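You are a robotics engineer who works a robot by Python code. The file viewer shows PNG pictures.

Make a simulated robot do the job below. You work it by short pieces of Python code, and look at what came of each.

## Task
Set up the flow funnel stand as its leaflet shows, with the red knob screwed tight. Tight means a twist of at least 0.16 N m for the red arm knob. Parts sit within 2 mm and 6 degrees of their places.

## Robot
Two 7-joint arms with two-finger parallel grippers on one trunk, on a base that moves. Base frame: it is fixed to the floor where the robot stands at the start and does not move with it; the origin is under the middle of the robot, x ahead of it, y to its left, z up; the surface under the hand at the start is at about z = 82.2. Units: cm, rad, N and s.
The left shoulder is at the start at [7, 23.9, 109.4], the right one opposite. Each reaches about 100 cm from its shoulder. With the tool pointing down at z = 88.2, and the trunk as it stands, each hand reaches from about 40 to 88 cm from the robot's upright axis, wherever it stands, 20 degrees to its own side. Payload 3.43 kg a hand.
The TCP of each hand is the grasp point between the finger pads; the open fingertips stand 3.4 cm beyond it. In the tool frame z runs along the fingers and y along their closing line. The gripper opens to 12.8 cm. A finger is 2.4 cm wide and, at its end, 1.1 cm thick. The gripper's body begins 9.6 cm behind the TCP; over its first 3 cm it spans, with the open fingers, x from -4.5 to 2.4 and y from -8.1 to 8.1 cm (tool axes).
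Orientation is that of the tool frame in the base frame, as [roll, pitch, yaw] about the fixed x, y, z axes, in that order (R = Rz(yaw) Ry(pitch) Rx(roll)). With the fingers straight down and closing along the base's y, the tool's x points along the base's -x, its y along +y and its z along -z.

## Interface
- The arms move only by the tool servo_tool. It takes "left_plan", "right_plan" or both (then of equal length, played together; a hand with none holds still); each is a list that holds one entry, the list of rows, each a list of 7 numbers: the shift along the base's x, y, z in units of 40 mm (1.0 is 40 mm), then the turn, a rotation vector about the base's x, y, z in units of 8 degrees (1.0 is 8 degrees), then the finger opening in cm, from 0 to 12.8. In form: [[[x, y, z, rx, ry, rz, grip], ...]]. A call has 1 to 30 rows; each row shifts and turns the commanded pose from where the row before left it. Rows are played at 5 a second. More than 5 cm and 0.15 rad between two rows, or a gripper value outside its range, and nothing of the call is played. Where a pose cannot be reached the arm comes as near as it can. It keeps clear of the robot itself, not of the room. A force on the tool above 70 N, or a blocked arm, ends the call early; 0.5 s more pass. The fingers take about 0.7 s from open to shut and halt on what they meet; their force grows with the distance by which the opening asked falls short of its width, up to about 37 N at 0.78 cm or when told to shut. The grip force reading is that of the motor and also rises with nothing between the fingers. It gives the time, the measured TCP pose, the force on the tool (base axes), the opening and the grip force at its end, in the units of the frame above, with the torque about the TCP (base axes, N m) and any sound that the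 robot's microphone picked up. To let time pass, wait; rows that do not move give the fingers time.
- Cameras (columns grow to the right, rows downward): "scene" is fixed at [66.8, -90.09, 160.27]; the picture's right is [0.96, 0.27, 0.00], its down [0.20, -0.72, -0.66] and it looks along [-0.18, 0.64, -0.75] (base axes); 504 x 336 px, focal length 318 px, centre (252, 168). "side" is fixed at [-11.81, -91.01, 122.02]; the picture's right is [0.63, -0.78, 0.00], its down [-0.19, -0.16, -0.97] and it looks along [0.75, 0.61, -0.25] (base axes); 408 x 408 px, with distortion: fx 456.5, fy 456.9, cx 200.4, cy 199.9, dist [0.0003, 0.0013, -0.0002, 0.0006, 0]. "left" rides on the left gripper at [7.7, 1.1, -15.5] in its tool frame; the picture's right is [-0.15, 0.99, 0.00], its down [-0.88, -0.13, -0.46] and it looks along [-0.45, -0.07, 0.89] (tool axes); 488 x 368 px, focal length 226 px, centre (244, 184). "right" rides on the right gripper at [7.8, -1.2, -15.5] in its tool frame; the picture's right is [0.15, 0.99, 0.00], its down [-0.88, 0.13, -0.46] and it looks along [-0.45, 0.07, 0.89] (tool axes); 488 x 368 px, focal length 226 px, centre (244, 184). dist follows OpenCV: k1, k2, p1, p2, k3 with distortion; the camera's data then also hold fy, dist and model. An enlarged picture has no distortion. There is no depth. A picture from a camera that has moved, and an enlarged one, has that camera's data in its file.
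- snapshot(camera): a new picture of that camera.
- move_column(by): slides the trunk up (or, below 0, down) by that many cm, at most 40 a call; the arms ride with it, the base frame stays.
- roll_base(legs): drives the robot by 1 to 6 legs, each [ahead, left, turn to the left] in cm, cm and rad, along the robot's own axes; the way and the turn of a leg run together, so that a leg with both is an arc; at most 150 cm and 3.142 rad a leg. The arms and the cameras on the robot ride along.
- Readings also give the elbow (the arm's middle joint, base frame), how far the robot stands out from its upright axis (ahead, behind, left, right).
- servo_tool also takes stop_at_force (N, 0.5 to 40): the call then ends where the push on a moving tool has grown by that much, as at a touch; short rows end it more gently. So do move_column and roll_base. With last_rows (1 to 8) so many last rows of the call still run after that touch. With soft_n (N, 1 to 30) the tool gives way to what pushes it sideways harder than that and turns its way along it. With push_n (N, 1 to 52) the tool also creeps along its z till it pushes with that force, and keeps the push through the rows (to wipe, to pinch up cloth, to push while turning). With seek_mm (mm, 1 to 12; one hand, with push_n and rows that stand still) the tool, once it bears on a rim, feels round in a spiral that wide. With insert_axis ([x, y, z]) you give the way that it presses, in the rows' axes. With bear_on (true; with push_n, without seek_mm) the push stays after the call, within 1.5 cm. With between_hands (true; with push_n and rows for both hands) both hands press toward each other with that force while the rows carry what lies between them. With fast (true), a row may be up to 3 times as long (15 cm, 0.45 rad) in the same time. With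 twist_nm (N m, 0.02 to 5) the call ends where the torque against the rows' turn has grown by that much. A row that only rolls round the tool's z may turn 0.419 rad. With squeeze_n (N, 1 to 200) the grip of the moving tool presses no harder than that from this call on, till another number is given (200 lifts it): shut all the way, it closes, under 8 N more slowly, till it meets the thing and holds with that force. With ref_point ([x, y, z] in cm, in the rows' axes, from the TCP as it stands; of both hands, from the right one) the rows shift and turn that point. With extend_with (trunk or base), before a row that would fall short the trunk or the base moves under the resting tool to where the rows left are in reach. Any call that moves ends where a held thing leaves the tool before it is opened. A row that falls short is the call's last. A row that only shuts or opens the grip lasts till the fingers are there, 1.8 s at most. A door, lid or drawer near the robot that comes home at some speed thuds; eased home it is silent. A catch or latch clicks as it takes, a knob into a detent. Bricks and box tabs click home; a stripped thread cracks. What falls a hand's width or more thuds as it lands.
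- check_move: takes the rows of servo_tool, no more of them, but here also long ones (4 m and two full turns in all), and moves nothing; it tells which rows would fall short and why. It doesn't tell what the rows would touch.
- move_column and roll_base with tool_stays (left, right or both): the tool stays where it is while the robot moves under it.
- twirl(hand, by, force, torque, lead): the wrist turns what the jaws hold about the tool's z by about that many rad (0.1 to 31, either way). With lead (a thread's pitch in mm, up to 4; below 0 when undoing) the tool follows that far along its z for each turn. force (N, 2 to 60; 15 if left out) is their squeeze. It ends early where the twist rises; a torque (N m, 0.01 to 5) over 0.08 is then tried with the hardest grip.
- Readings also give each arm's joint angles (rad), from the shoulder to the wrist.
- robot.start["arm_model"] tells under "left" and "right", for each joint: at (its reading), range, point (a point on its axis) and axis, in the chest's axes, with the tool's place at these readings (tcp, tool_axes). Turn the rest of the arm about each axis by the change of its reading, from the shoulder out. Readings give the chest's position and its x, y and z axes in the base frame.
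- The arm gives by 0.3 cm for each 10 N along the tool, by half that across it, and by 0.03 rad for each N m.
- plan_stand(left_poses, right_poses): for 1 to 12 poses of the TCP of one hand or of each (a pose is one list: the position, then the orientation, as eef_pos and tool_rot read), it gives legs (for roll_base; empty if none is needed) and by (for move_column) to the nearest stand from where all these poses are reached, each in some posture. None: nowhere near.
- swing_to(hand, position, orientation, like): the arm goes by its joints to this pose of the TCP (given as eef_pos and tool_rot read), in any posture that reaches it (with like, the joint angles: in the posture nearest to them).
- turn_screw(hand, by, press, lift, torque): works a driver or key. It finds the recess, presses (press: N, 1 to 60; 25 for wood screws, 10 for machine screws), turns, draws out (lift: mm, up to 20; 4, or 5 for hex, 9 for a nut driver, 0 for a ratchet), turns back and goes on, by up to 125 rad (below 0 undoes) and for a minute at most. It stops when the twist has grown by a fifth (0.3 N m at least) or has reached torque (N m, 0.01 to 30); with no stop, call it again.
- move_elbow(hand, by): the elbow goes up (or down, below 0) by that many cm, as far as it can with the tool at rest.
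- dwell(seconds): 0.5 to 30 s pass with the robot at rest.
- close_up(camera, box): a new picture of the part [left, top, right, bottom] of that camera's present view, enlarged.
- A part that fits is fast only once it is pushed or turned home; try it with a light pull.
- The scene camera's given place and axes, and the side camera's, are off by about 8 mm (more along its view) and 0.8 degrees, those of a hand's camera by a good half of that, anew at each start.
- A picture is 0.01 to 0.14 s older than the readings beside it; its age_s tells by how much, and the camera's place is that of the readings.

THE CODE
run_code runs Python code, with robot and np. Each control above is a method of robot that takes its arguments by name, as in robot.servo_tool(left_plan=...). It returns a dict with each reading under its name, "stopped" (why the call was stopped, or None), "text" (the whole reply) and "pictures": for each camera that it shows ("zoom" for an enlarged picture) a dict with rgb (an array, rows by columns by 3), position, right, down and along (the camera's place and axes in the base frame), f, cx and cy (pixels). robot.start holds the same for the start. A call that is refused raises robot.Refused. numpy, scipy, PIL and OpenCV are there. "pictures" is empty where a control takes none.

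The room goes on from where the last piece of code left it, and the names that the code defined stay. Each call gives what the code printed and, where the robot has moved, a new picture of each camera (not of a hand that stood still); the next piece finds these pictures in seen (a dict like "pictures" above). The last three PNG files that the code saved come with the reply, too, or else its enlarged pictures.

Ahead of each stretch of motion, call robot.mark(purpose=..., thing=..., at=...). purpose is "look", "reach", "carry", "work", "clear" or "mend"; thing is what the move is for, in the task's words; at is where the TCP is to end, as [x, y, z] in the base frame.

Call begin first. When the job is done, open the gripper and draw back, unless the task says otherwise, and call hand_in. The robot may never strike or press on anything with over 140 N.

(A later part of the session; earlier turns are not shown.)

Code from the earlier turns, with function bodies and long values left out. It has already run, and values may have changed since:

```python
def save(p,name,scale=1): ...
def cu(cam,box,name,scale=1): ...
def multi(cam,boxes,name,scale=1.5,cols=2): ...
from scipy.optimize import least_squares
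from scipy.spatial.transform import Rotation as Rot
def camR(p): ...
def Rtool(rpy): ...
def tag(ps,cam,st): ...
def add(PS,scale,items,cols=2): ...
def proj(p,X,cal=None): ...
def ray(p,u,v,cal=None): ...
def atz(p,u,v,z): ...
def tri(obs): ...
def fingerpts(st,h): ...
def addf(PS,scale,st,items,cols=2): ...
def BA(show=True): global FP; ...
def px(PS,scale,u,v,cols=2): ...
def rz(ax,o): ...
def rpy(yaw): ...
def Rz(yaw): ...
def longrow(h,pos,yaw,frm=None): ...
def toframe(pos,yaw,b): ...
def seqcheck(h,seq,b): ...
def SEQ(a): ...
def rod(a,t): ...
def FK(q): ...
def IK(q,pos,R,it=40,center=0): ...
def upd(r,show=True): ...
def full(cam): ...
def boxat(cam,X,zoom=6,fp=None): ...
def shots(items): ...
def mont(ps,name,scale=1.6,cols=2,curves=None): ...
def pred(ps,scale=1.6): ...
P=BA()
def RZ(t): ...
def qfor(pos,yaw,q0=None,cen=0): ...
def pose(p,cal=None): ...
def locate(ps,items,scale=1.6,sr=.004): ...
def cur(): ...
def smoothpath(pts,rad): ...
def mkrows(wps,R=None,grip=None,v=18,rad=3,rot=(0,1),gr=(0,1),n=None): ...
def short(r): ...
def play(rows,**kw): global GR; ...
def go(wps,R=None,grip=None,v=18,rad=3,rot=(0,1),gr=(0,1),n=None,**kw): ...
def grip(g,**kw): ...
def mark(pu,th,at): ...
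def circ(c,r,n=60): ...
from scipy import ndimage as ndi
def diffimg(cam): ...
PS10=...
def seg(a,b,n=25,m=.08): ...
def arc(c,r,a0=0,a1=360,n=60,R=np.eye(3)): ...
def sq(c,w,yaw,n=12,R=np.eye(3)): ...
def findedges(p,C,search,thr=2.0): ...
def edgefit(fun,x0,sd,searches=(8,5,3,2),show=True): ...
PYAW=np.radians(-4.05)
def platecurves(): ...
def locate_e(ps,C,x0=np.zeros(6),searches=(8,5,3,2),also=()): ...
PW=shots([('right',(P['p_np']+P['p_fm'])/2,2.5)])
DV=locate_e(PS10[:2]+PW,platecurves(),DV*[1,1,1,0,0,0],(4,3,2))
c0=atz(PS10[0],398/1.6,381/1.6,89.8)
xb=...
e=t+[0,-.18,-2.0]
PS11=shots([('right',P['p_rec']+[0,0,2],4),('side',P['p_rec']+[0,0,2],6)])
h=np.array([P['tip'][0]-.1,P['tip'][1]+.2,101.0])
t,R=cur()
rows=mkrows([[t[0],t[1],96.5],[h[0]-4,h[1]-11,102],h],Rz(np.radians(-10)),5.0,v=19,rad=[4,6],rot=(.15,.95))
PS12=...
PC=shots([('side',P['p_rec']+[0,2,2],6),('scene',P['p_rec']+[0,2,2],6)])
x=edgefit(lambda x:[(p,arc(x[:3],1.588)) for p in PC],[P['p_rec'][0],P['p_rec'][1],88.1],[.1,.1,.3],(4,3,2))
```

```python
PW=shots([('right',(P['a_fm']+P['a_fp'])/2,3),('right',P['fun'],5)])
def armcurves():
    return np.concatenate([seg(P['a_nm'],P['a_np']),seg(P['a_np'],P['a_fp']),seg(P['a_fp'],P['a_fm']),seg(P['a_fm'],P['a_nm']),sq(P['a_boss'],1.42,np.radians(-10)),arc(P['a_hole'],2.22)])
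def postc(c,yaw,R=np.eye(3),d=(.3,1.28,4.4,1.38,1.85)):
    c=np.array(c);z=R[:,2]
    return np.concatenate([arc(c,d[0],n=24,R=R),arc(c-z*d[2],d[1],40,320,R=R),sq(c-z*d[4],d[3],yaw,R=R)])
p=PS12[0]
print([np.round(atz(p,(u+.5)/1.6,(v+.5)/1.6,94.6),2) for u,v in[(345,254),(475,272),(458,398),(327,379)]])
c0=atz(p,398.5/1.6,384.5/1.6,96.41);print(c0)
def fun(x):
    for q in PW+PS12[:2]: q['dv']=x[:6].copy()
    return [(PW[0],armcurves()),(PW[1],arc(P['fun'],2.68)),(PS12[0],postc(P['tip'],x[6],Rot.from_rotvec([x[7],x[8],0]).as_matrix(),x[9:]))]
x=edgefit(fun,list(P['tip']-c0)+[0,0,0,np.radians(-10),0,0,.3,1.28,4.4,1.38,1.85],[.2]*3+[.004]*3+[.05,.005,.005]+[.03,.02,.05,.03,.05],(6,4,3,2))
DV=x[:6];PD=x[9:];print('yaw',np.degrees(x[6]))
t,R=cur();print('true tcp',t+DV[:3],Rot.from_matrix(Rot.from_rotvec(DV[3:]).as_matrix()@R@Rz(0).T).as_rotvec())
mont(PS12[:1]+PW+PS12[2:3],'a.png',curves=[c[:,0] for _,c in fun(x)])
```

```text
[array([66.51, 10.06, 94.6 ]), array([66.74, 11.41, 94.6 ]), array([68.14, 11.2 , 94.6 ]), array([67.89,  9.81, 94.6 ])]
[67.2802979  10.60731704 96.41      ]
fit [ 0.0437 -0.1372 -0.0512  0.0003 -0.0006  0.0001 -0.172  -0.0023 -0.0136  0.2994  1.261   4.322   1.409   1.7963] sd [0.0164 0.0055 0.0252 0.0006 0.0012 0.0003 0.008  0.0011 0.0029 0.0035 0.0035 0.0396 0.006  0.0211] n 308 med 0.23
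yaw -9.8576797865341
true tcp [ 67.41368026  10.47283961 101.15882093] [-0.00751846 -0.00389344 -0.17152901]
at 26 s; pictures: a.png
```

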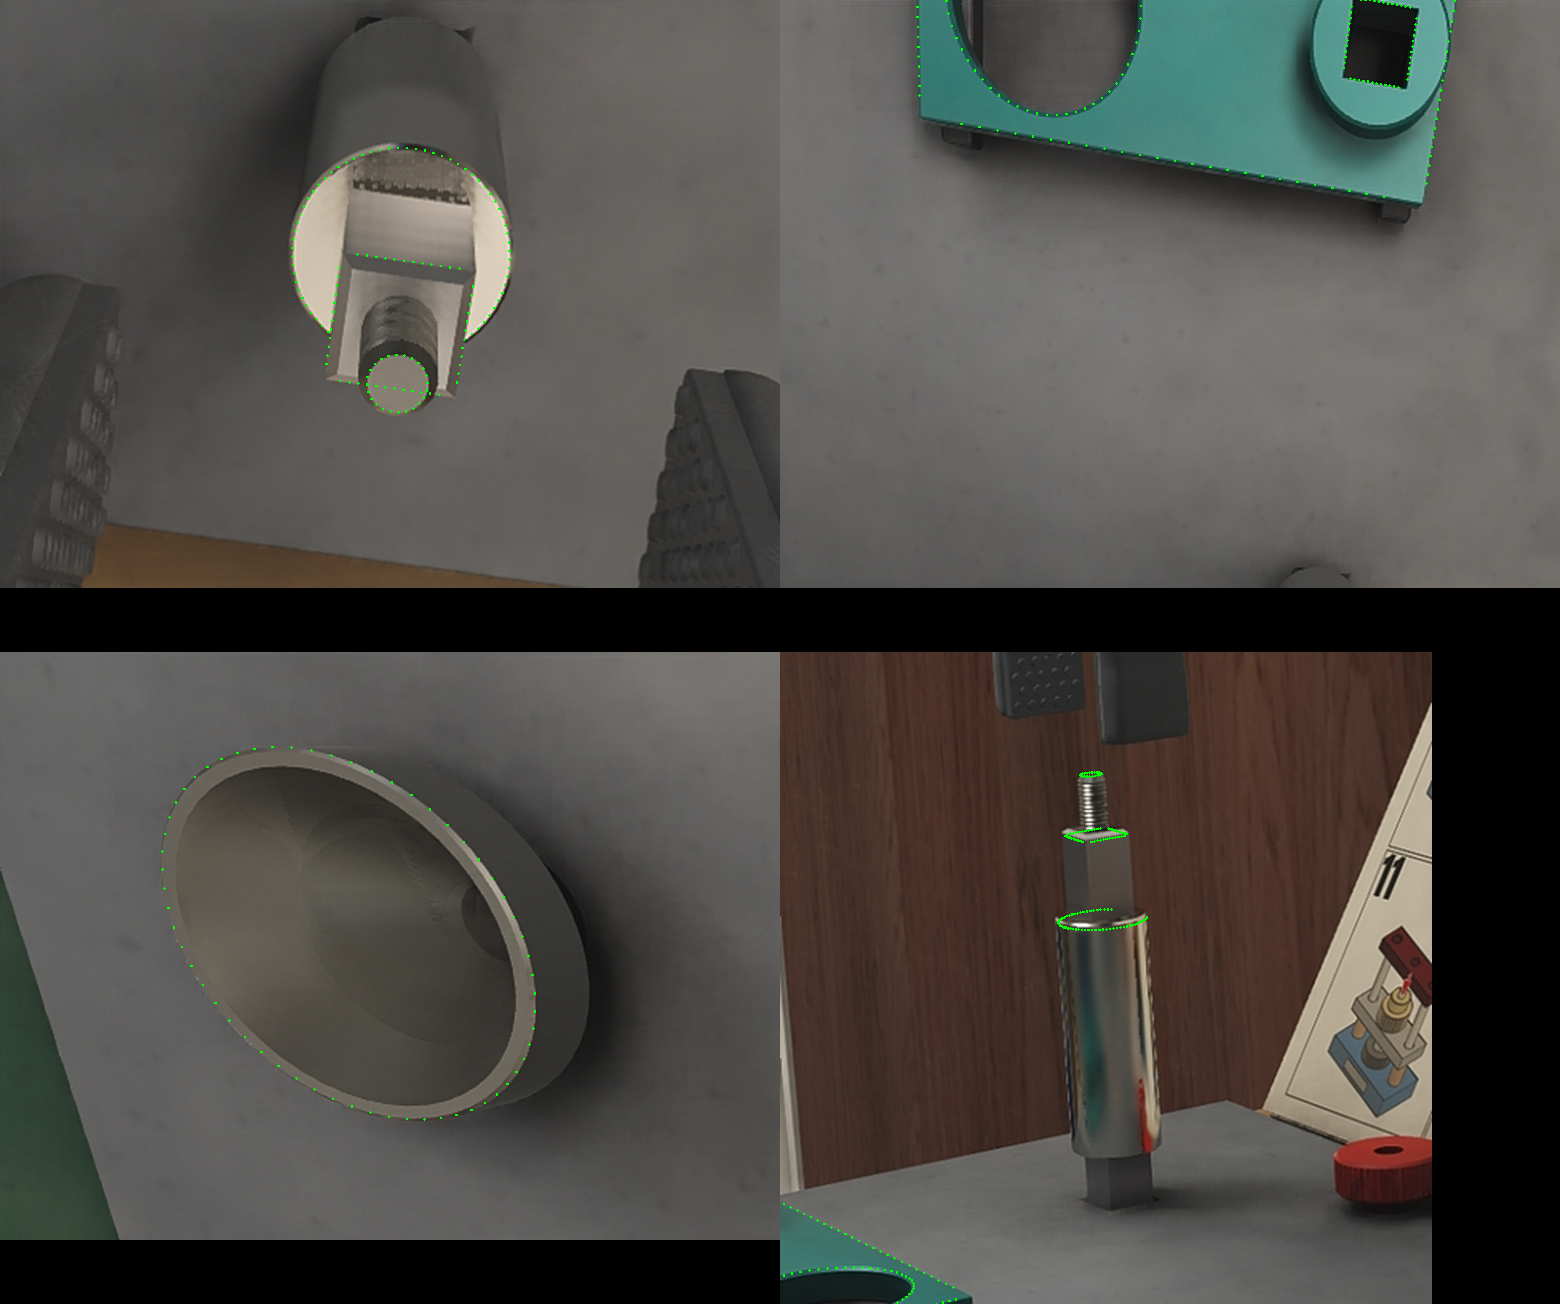

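```python
g=np.array([P['tip'][0]+.03,P['tip'][1],91.0])-DV[:3]
mark('reach','steel post of the flow funnel stand',g)
r=go([g],Rz(np.radians(-9.9)),4.2,v=10)
t,R=cur()
PS13=shots([('right',P['tip']-[0,0,4],3.5),('side',P['tip']-[0,0,6],6)])
mont(PS13,'a.png',curves=[postc([t[0],t[1],96.41],np.radians(-9.9),d=PD)[:,0]])
```

```text
time_s: 27.5
right_eef_pos: [67.34, 10.69, 91.0]
right_tool_rot: [3.14, -0.004, 2.961]
right_force: [-0.1, 0.3, 0.6]
right_moment: [0.01, 0.01, 0.02]
right_opening: 4.4
right_grip_force: 0.0
right_joint angles: [1.525, 0.761, -1.717, 1.836, 1.491, -1.405, 1.363]
right joints allow a turn about the tool's z of: [1.571, -4.363]
at 27 s; pictures: scene, right, side, a.png
```

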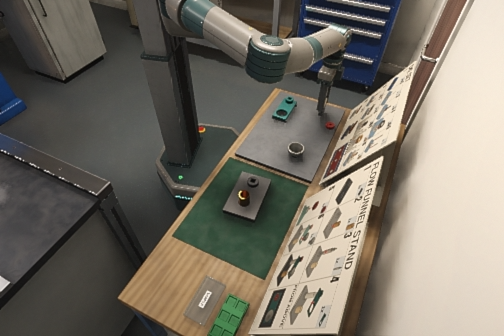

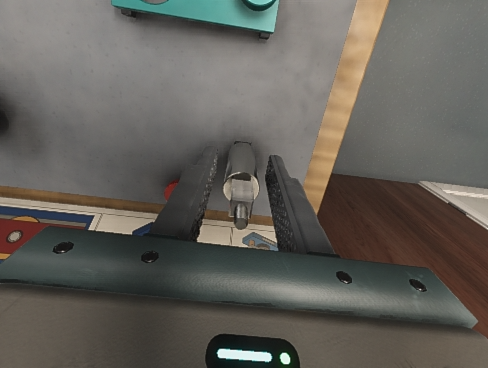

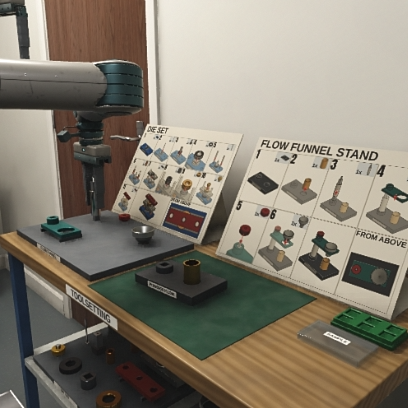

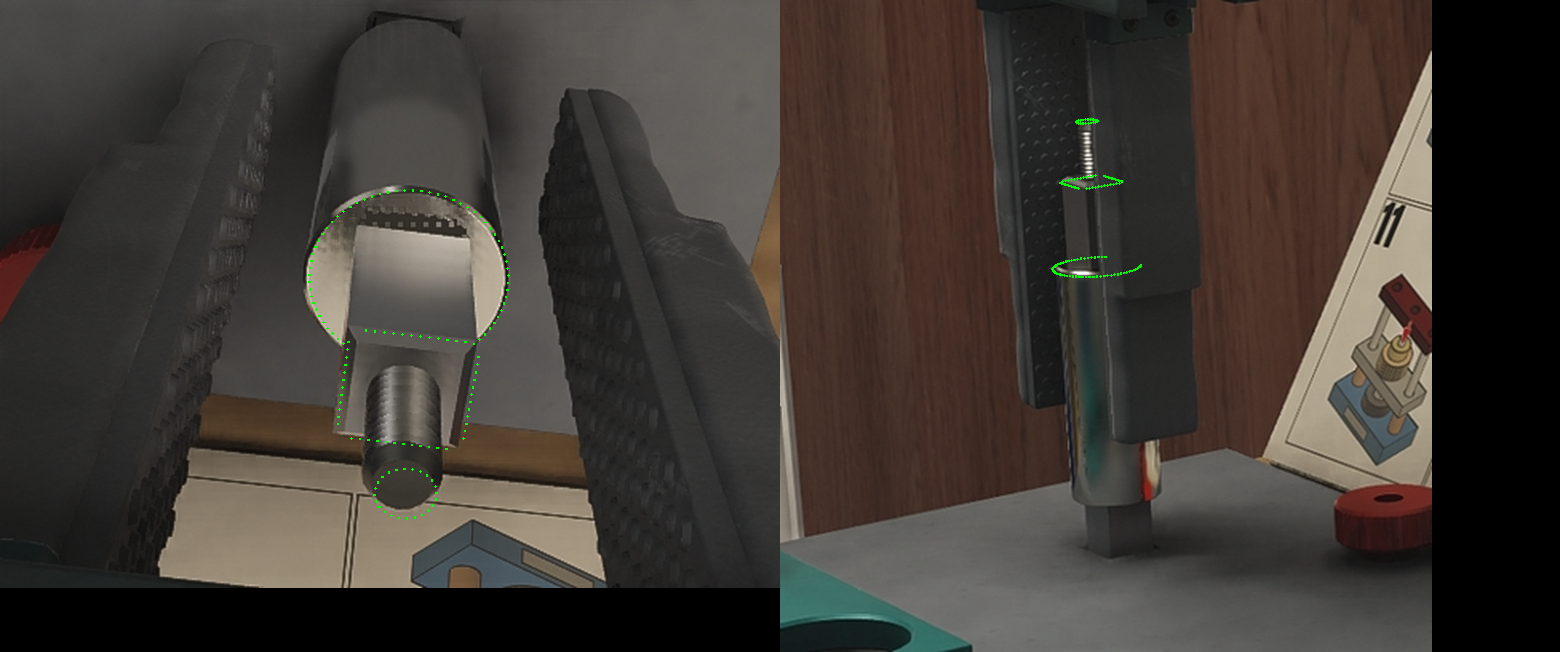

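```python
r=grip(0,squeeze_n=200)
if 2.1<r['right_opening']<2.8:
    h=np.array([P['p_boss'][0]-.03,P['p_boss'][1]+.08,95.3])
    mark('carry','steel post to the square socket of the base plate',h)
    t,_=cur()
    r=go([[t[0],t[1],98.5],[h[0],h[1],98.5],h],Rz(PYAW-.004),v=17,rad=[3.5,2.5],rot=(.15,.9))
    t,R=cur()
    PS14=shots([('right',t-[0,0,1],3.2),('right',(P['p_np']+P['p_fm'])/2,2.5),('side',P['p_boss']+[0,0,4],6),('scene',P['p_boss']+[0,0,2],6)])
    mont(PS14,'a.png');pred(PS14[:2])
```

```text
time_s: 28.0
right_eef_pos: [67.37, 10.67, 91.02]
right_tool_rot: [3.139, -0.004, 2.961]
right_force: [0.2, -1.3, 0.3]
right_mean force: [-0.15, 0.15, -0.21]
right_moment: [-0.03, -0.08, 0.0]
right_opening: 2.54
right_grip_force: 37.2
right_joint angles: [1.525, 0.761, -1.716, 1.834, 1.492, -1.405, 1.361]
right joints allow a turn about the tool's z of: [1.571, -4.363]
time_s: 31.9
right_eef_pos: [51.64, -30.47, 95.2]
right_tool_rot: [-3.141, -0.003, 3.067]
right_force: [-0.5, 0.0, -3.5]
right_moment: [0.0, -0.02, 0.0]
right_opening: 2.54
right_grip_force: 36.7
right_joint angles: [1.571, 1.679, -1.658, 1.904, 1.541, -1.489, 0.4]
right joints allow a turn about the tool's z of: [2.618, -3.316]
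0 [('p_boss', (396, 136)), ('p_fp', (503, 324)), ('p_rec', (64, 70))]
1 [('p_boss', (1320, 328)), ('p_fm', (910, 411)), ('p_fp', (1403, 474)), ('p_nm', (886, 72)), ('p_np', (1467, 160)), ('p_rec', (1062, 277))]
at 32 s; pictures: scene, right, side, a.png
```

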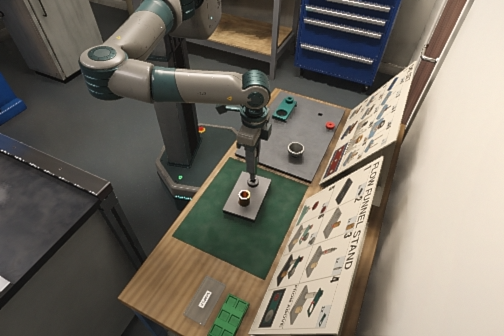

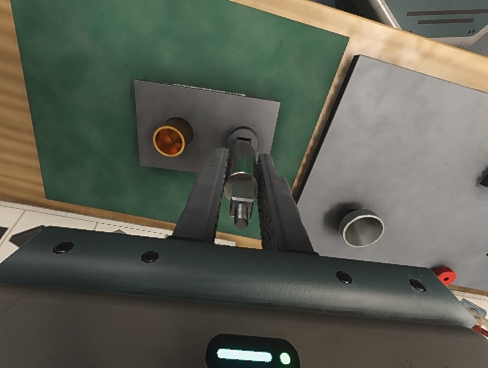

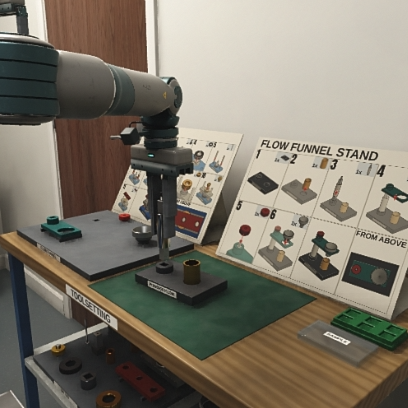

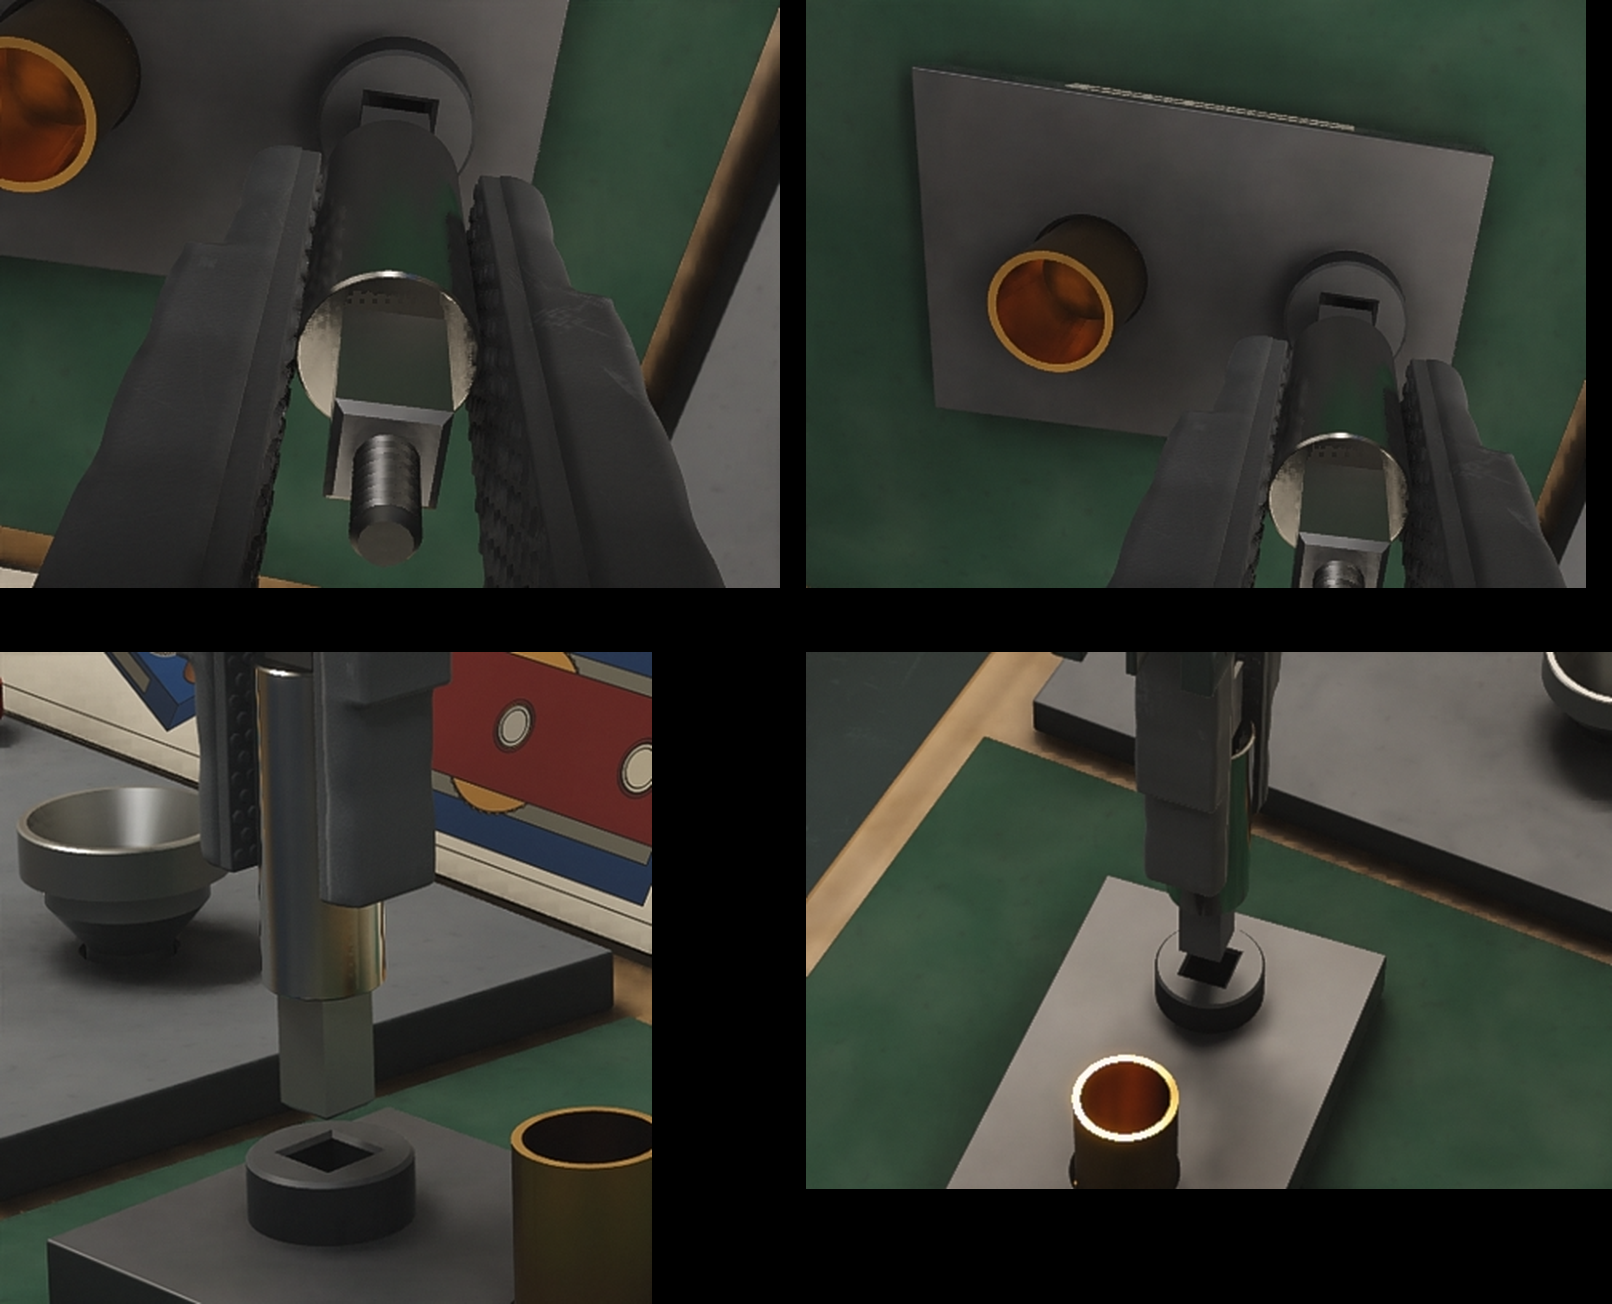

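```python
P['cup']=np.array([51.2935,-38.1042,88.06])
def sil(p,a,b,r,sides=(1,-1),n=20):
    a=np.array(a,float);b=np.array(b,float);c,_=pose(p);z=(b-a)/np.linalg.norm(b-a);d=c-a;d-=z*(d@z);D=np.linalg.norm(d);d/=D;s=np.cross(z,d)
    return np.concatenate([seg(a+r*(d*r/D+k*s*np.sqrt(1-(r/D)**2)),b+r*(d*r/D+k*s*np.sqrt(1-(r/D)**2)),n) for k in sides])
PZ=shots([('right',P['p_boss'],6),('right',P['fun'],5)])
DV=locate_e(PS14[:2]+PZ,np.concatenate([platecurves()[:100],arc(P['cup'],1.588),arc(P['fun'],2.68)]),np.array([.12,0,.05,0,0,0]),(5,3,2))
hs,hw,sd2,sc2=PS14
def bossfun(x,ps):
    return [(p,np.concatenate([sil(p,x[:3]-[0,0,1.3],x[:3]-[0,0,.1],x[3]),sq(x[:3],x[4],PYAW)])) for p in ps]
xb=edgefit(lambda x:bossfun(x,PC),list(P['p_boss'])+[1.78,1.67],[.1,.1,.1,.03,.03],(3,2))
def postfun(x):
    B=x[:3];Rm=Rot.from_rotvec([x[3],x[4],0]).as_matrix();z=Rm[:,2];yaw=x[5];L1,L=x[6],x[7]
    K=lambda sx,sy,h=0:B+Rm@RZ(yaw)@np.array([sx*.7,sy*.7,h])
    return [(sd2,np.concatenate([seg(K(-1,1),K(-1,1,2.2)),seg(K(1,-1),K(1,-1,2.2)),seg(K(-1,-1),K(-1,-1,2.2)),seg(K(-1,1),K(-1,-1),10),seg(K(-1,-1),K(1,-1),10),sil(sd2,B+z*L1,B+z*(L1+1.6),1.29),arc(B+z*L1,1.29,150,290,25,Rm),arc(B+z*(L-4.36),1.28,150,210,10,Rm)])),
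     (sc2,np.concatenate([seg(K(-1,-1),K(-1,-1,2),15),seg(K(1,1),K(1,1,1.3),10),seg(K(-1,-1),K(1,-1),10),seg(K(1,-1),K(1,1),8),sil(sc2,B+z*L1,B+z*(L1+2),1.29,(1,))])),
     (hs,postc(B+z*L,yaw,Rm,(.3,1.28,4.36,1.40,1.8))),
     (PZ[0],np.concatenate([seg(K(-1,1),K(-1,-1),15),arc(B+z*L1,1.29,120,240,25,Rm)]))]
t,R=cur()
x=edgefit(postfun,list(t+DV[:3]-[0,0,8.4])+[0,0,PYAW,2.6,13.8],[.2,.2,.3,.02,.02,.05,.2,.2],(6,4,3,2))
print('offset',xb[:3]-x[:3],P['p_boss']-x[:3],'yaw err deg',np.degrees(PYAW-x[5]))
mont([hs,PZ[0],sd2,sc2],'a.png',curves=[c[::2,0] for _,c in postfun(x)]+[sq(xb[:3],xb[4],PYAW)[:,0]])
XP=x
```

```text
fit [ 0.0774 -0.0667  0.0369  0.0048 -0.0013  0.0032] sd [0.0129 0.012  0.0124 0.001  0.0014 0.0004] n 285 med 0.24
fit [ 51.7882 -30.4457  85.6614   1.7868   1.6731] sd [0.0058 0.0076 0.0066 0.0047 0.012 ] n 176 med 0.06
fit [ 51.6736 -30.5343  86.8285   0.0014  -0.005   -0.0666   2.7689  14.0323] sd [0.0049 0.0065 0.0106 0.0006 0.0014 0.0058 0.0138 0.0277] n 382 med 0.24
offset [ 0.1146235   0.08860799 -1.16715818] [ 0.14501932  0.108424   -1.2176297 ] yaw err deg -0.23307866304298203
at 32 s; pictures: a.png
```

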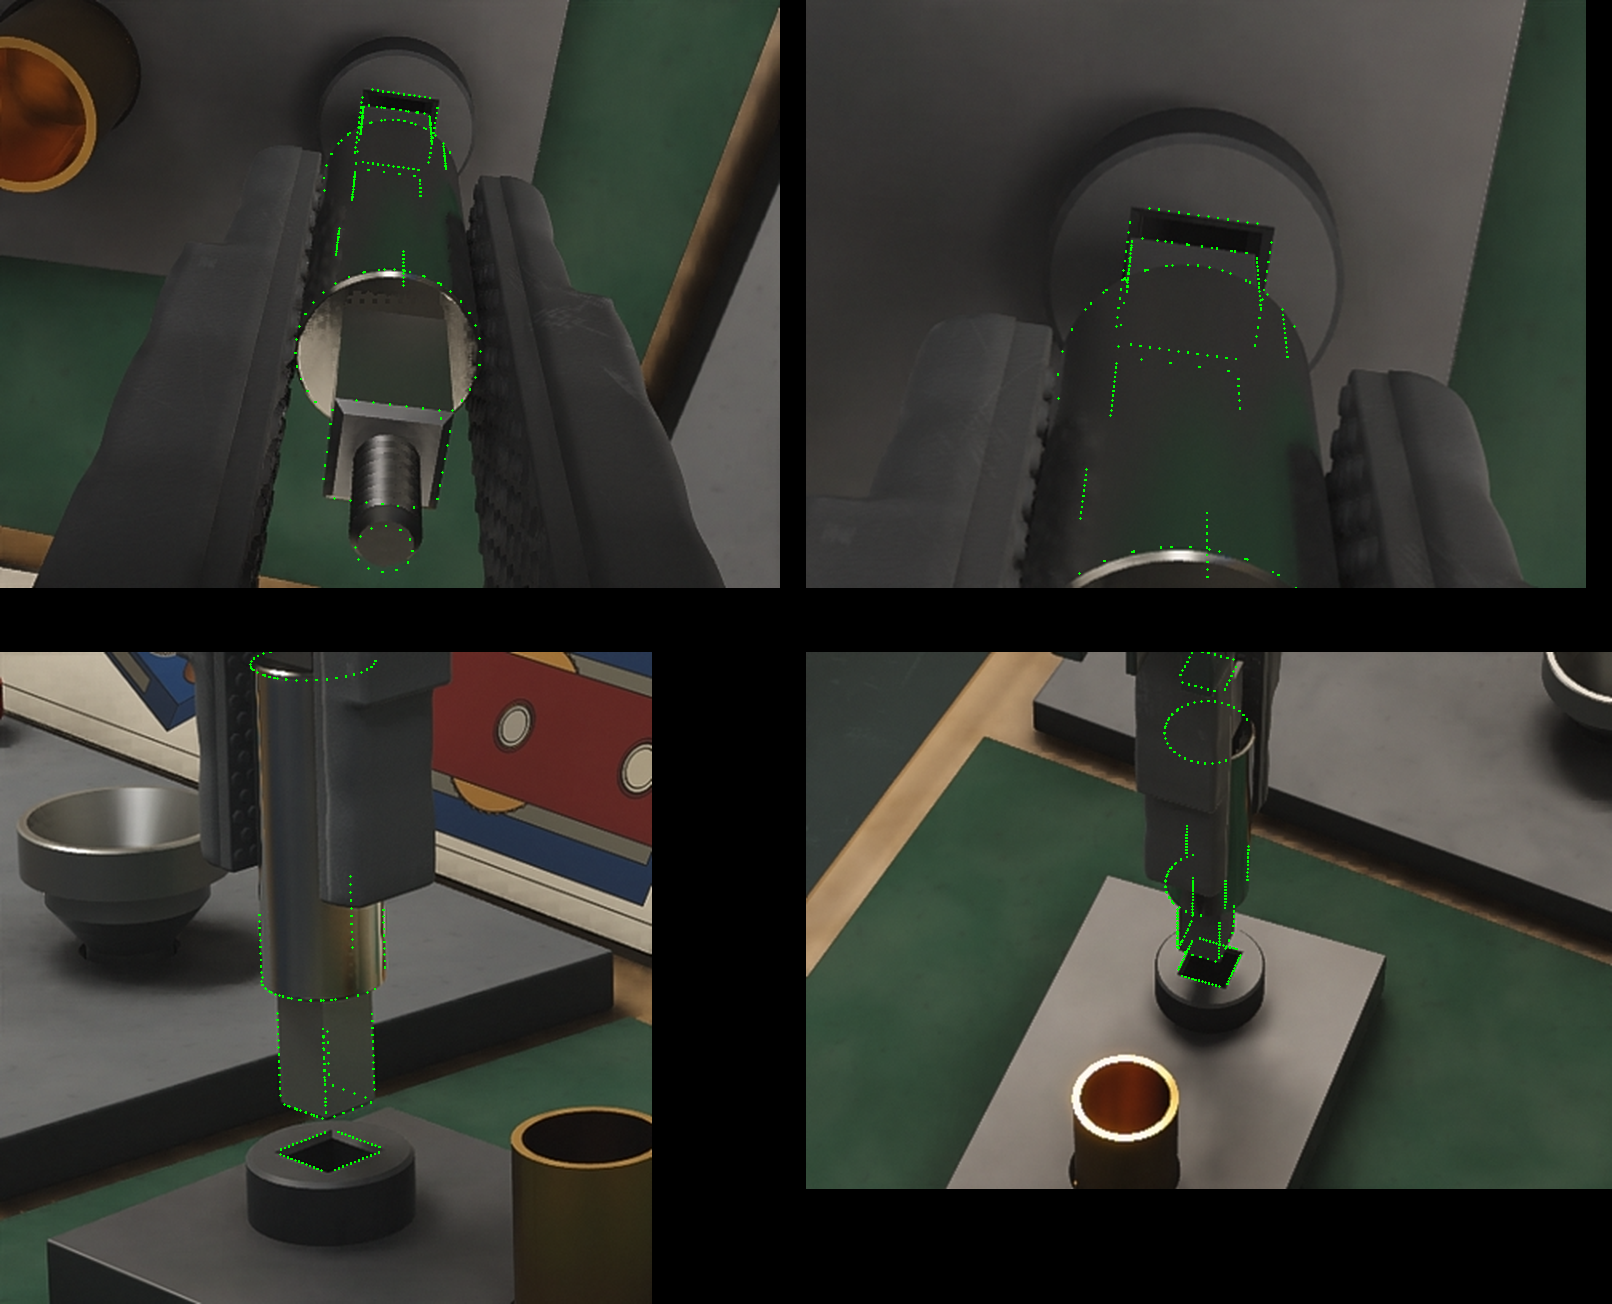

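```python
t,R=cur();T0=t.copy()
d=np.array([.12,.09,0])
mark('carry','steel post into the square socket',t+d+[0,0,-3.97])
r=go([t+d+[0,0,-.6],t+d+[0,0,-4.3]],rad=.2,n=14,stop_at_force=10)
print(cur()[0]-t)
PS15=shots([('side',P['p_boss']+[0,0,4],6),('scene',P['p_boss']+[0,0,2],6)])
mont(PS15,'a.png',curves=[platecurves()[:100,0]])
```

```text
time_s: 35.3
right_eef_pos: [51.71, -30.45, 91.36]
right_tool_rot: [3.14, -0.001, 3.067]
right_force: [0.6, -0.1, -0.9]
right_moment: [-0.04, -0.04, -0.01]
right_opening: 2.54
right_grip_force: 37.6
right_joint angles: [1.503, 1.662, -1.703, 1.887, 1.513, -1.377, 0.405]
right joints allow a turn about the tool's z of: [2.443, -3.316]
stopped in row 14 (right hand): the force on the tool changed by as much as was asked; the commanded pose now lies on the row's line, as far along as the tool got
[ 0.07  0.02 -3.84]
at 35 s; pictures: scene, right, side, a.png
```

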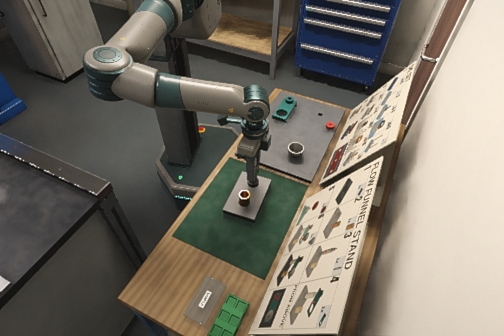

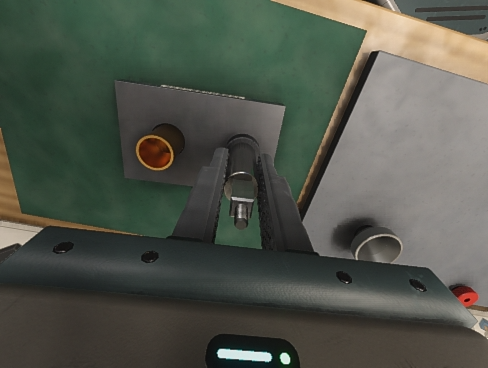

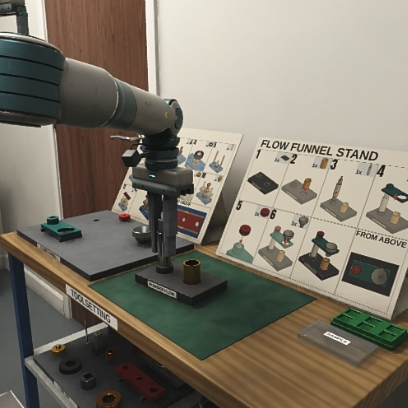

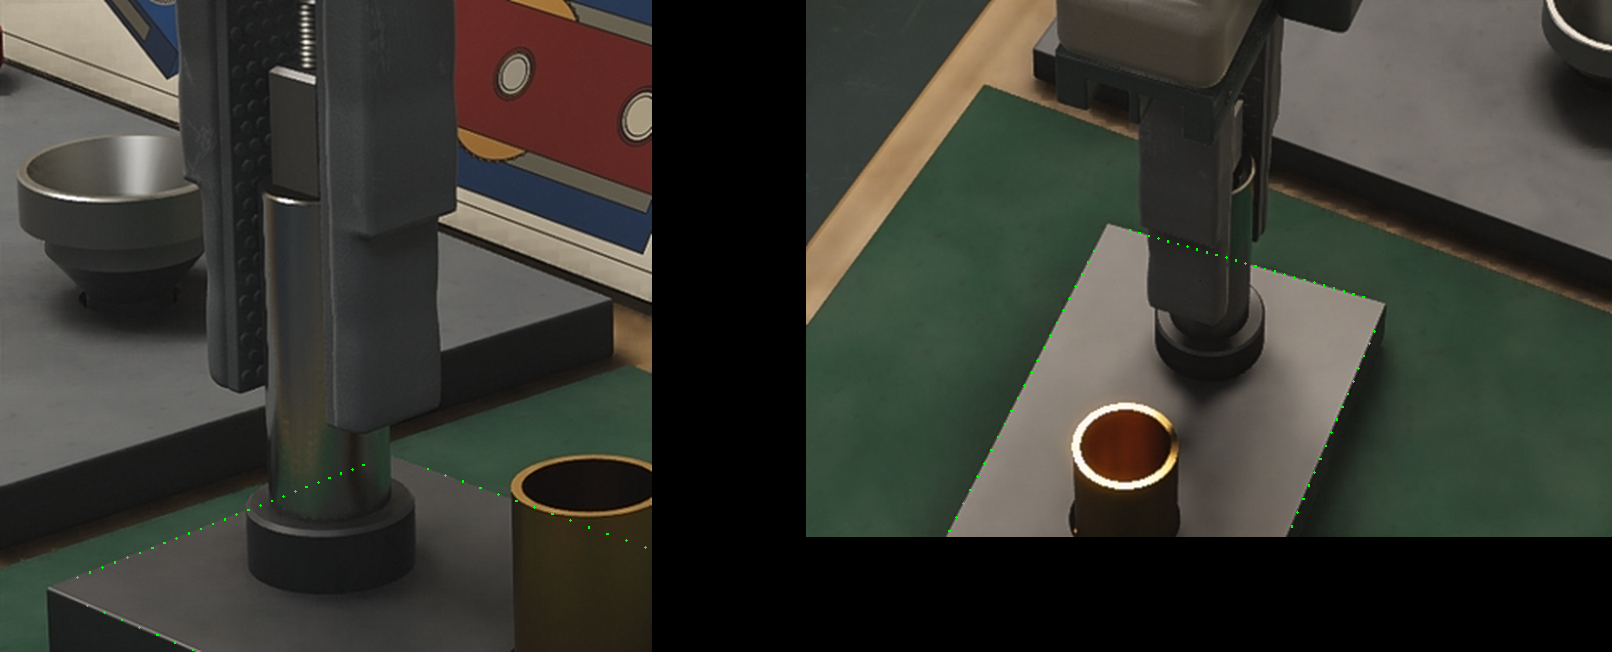

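```python
t,R=cur()
mark('clear','steel post',t)
r=grip(4.6)
AYAW=np.radians(80.05); ua=np.array([np.cos(AYAW),np.sin(AYAW),0])
GA=P['a_boss']-1.3*ua; GA[2]=87.5
h=GA+[-.08,.18,4.5]
mark('reach','green arm of the flow funnel stand',h)
t,R=cur()
rows=mkrows([[t[0],t[1],104],[h[0],h[1],99],h],Rz(AYAW),7.3,v=18,rad=[3,5],rot=(.2,.92),gr=(.15,.7))
print(robot.check_move(right_plan=[rows])['text'],len(rows),np.abs(np.array(rows)[:,3:6]).max()*np.radians(8),np.linalg.norm(np.array(rows)[:,:3],axis=1).max()*4)
r=play(rows)
PS16=shots([('right',(P['a_np']+P['a_fm'])/2,2.5),('right',P['knob'],5)])
t,R=cur()
DV=locate_e(PS16,np.concatenate([armcurves(),arc(P['knob'],.42)]),np.array([.08,-.18,0,0,0,0]),(6,4,3,2))
print('true',t+DV[:3],GA)
PS17=shots([('side',P['p_boss']+[0,0,6],6),('scene',P['p_boss']+[0,0,5],6)])
mont(PS16+PS17,'a.png',curves=[armcurves()[:,0],platecurves()[:100,0]])
```

```text
time_s: 35.9
right_eef_pos: [51.69, -30.26, 91.32]
right_tool_rot: [3.14, -0.001, 3.065]
right_force: [0.2, 0.3, 0.5]
right_mean force: [-0.47, 0.12, -0.57]
right_moment: [-0.06, 0.0, 0.0]
right_opening: 4.56
right_grip_force: 0.0
right_joint angles: [1.501, 1.662, -1.705, 1.888, 1.513, -1.375, 0.405]
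right joints allow a turn about the tool's z of: [2.443, -3.316]
every row is in reach 20 0.13645639330930354 3.864540369565624
time_s: 40.4
right_eef_pos: [54.23, 11.04, 92.11]
right_tool_rot: [3.141, 0.0, -1.742]
right_force: [0.1, 0.3, 0.3]
right_moment: [0.03, 0.0, 0.0]
right_opening: 7.26
right_grip_force: 0.1
right_joint angles: [1.452, 0.859, -1.627, 2.265, 1.415, -1.508, 0.112]
right joints allow a turn about the tool's z of: [2.967, -3.142]
fit [ 0.0361 -0.1843  0.0312  0.0011  0.0039 -0.0007] sd [0.0107 0.0185 0.0186 0.0025 0.0013 0.0004] n 256 med 0.25
true [54.26605808 10.85571926 92.14123126] [54.24254612 10.9484382  87.5       ]
at 40 s; pictures: scene, right, side, a.png
```

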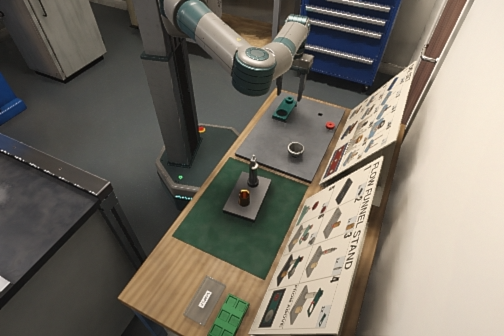

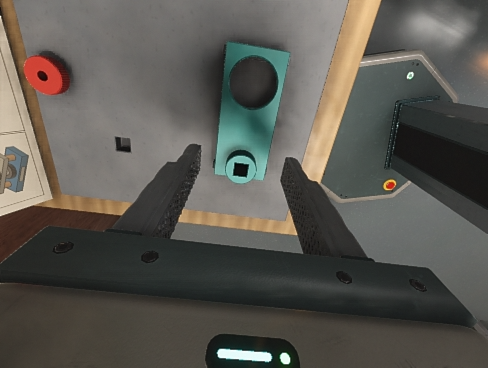

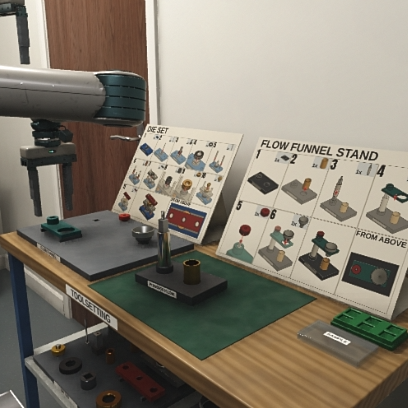

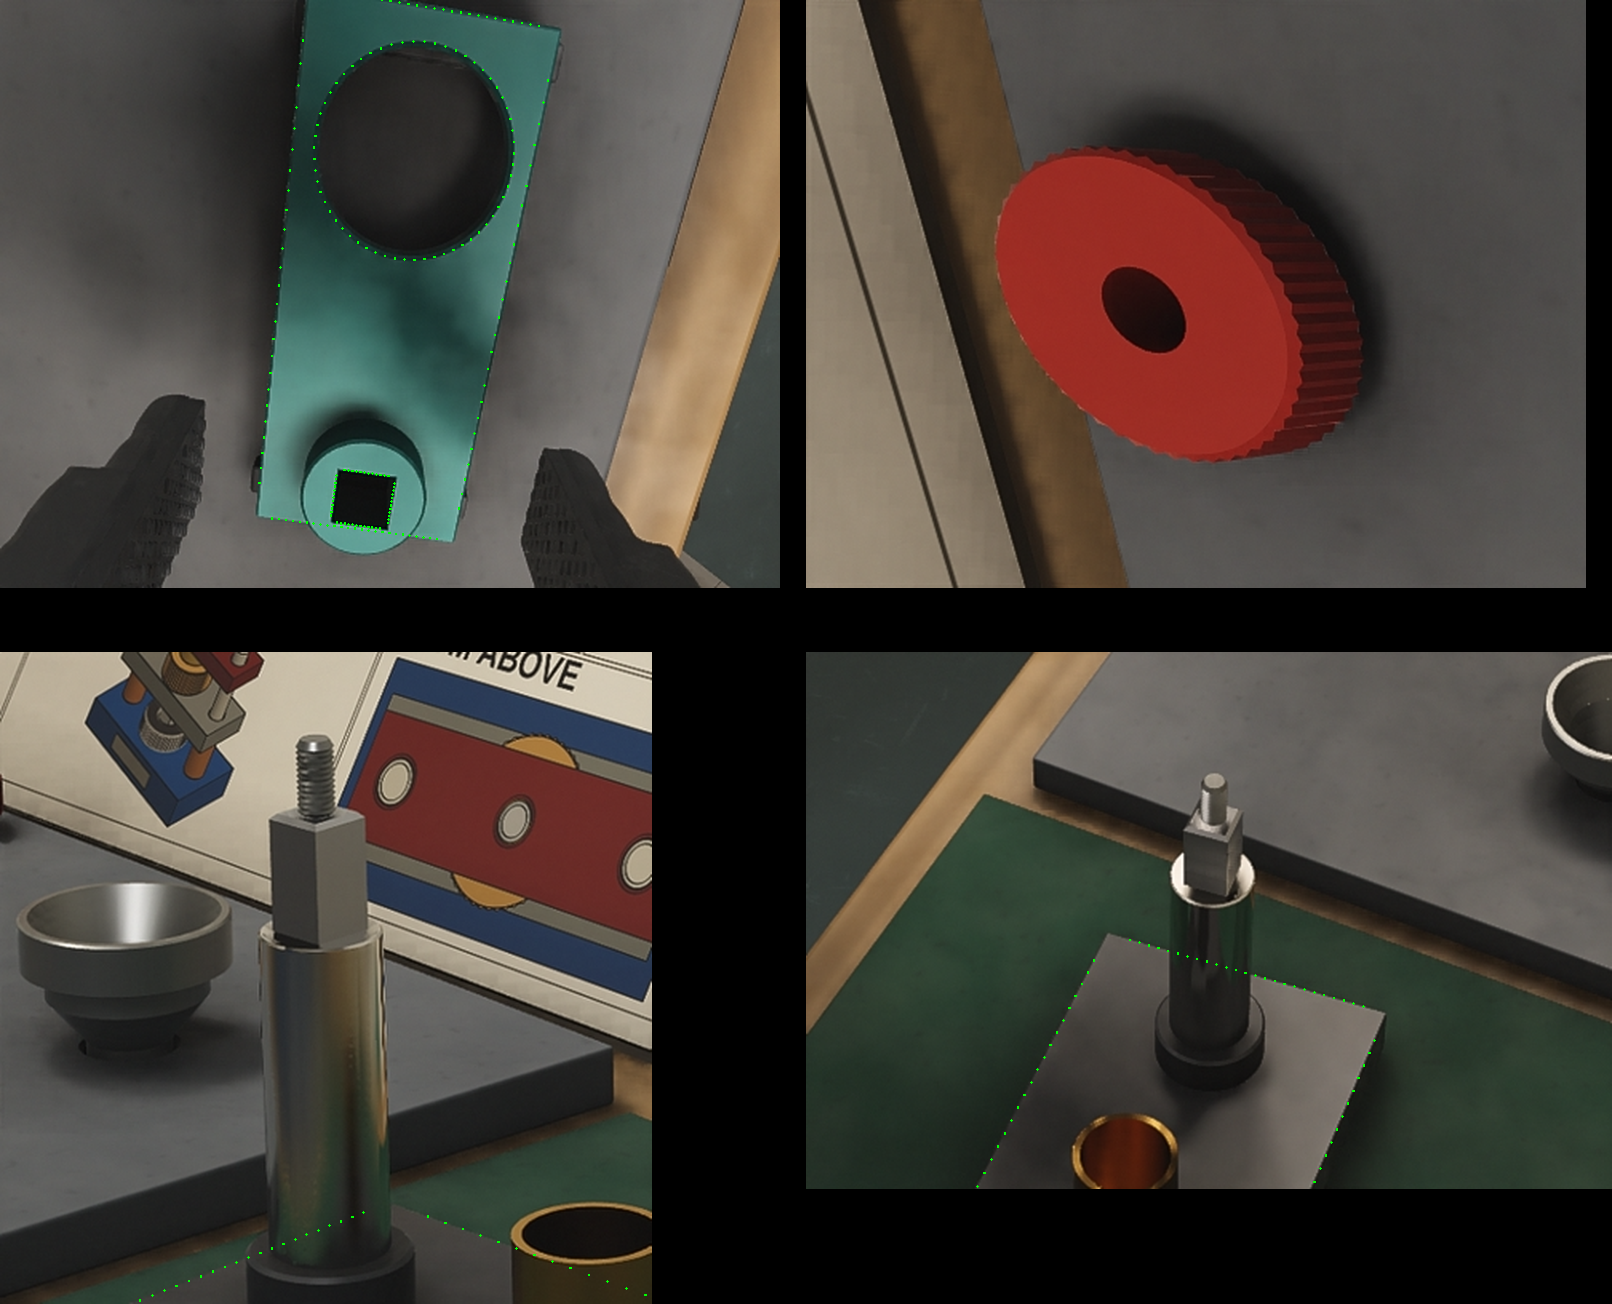

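```python
sd3,sc3=PS17
c0=tri([(sd3,314.5/1.6,(739-652)/1.6),(sc3,(1214.5-806)/1.6,(781-652)/1.6)]);print(c0)
def topfun(x):
    T_=x[:3];z=np.array([0,0,1.]);yaw=x[3]
    K=lambda sx,sy,h:T_+RZ(yaw)@np.array([sx*.7,sy*.7,-h])
    return [(sd3,np.concatenate([seg(K(-1,1,1.9),K(-1,1,4.2)),seg(K(1,-1,1.9),K(1,-1,4.2)),seg(K(-1,-1,1.9),K(-1,-1,4.2)),arc(T_,.3,n=16),seg(K(-1,1,1.8),K(-1,-1,1.8),8)])),
            (sc3,np.concatenate([seg(K(-1,-1,1.9),K(-1,-1,4.2)),seg(K(1,1,1.9),K(1,1,4.2)),sil(sc3,T_-z*.1,T_-z*.9,.39,n=8),arc(T_-z*.1,.39,20,190,12)]))]
x=edgefit(topfun,list(c0)+[PYAW],[.1,.1,.1,.02],(3,2));P['top']=x[:3].copy();TYAW=x[3];print(np.degrees(TYAW))
g=GA-DV[:3]
mark('reach','green arm of the flow funnel stand',g)
r=go([g],Rz(AYAW),7.3,v=7)
PS18=shots([('right',(P['a_np']+P['a_fm'])/2,2),('side',P['a_boss']-[0,3,2],6)])
t,R=cur()
DV=locate_e(PS18[:1],armcurves(),DV,(6,4,3,2))
print('true',t+DV[:3],GA)
mont(PS18,'a.png',curves=[armcurves()[::2,0]])
```

```text
[ 51.77876464 -30.44925355  96.85839943]
fit [ 51.7854 -30.4474  96.8747  -0.0678] sd [0.0059 0.0074 0.01   0.0069] n 175 med 0.03
-3.8834424516296266
time_s: 41.7
right_eef_pos: [54.19, 11.16, 87.48]
right_tool_rot: [3.141, 0.0, -1.742]
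right_force: [0.2, -0.2, 0.1]
right_moment: [-0.01, -0.02, 0.03]
right_opening: 7.26
right_grip_force: 0.1
right_joint angles: [1.368, 0.85, -1.663, 2.236, 1.311, -1.461, 0.106]
right joints allow a turn about the tool's z of: [2.967, -3.142]
fit [ 0.0428 -0.0719  0.0363  0.0016  0.0036 -0.0016] sd [0.007  0.009  0.0172 0.0027 0.0028 0.0013] n 189 med 0.29
true [54.23282836 11.0880814  87.51630601] [54.24254612 10.9484382  87.5       ]
at 42 s; pictures: scene, right, side, a.png
```

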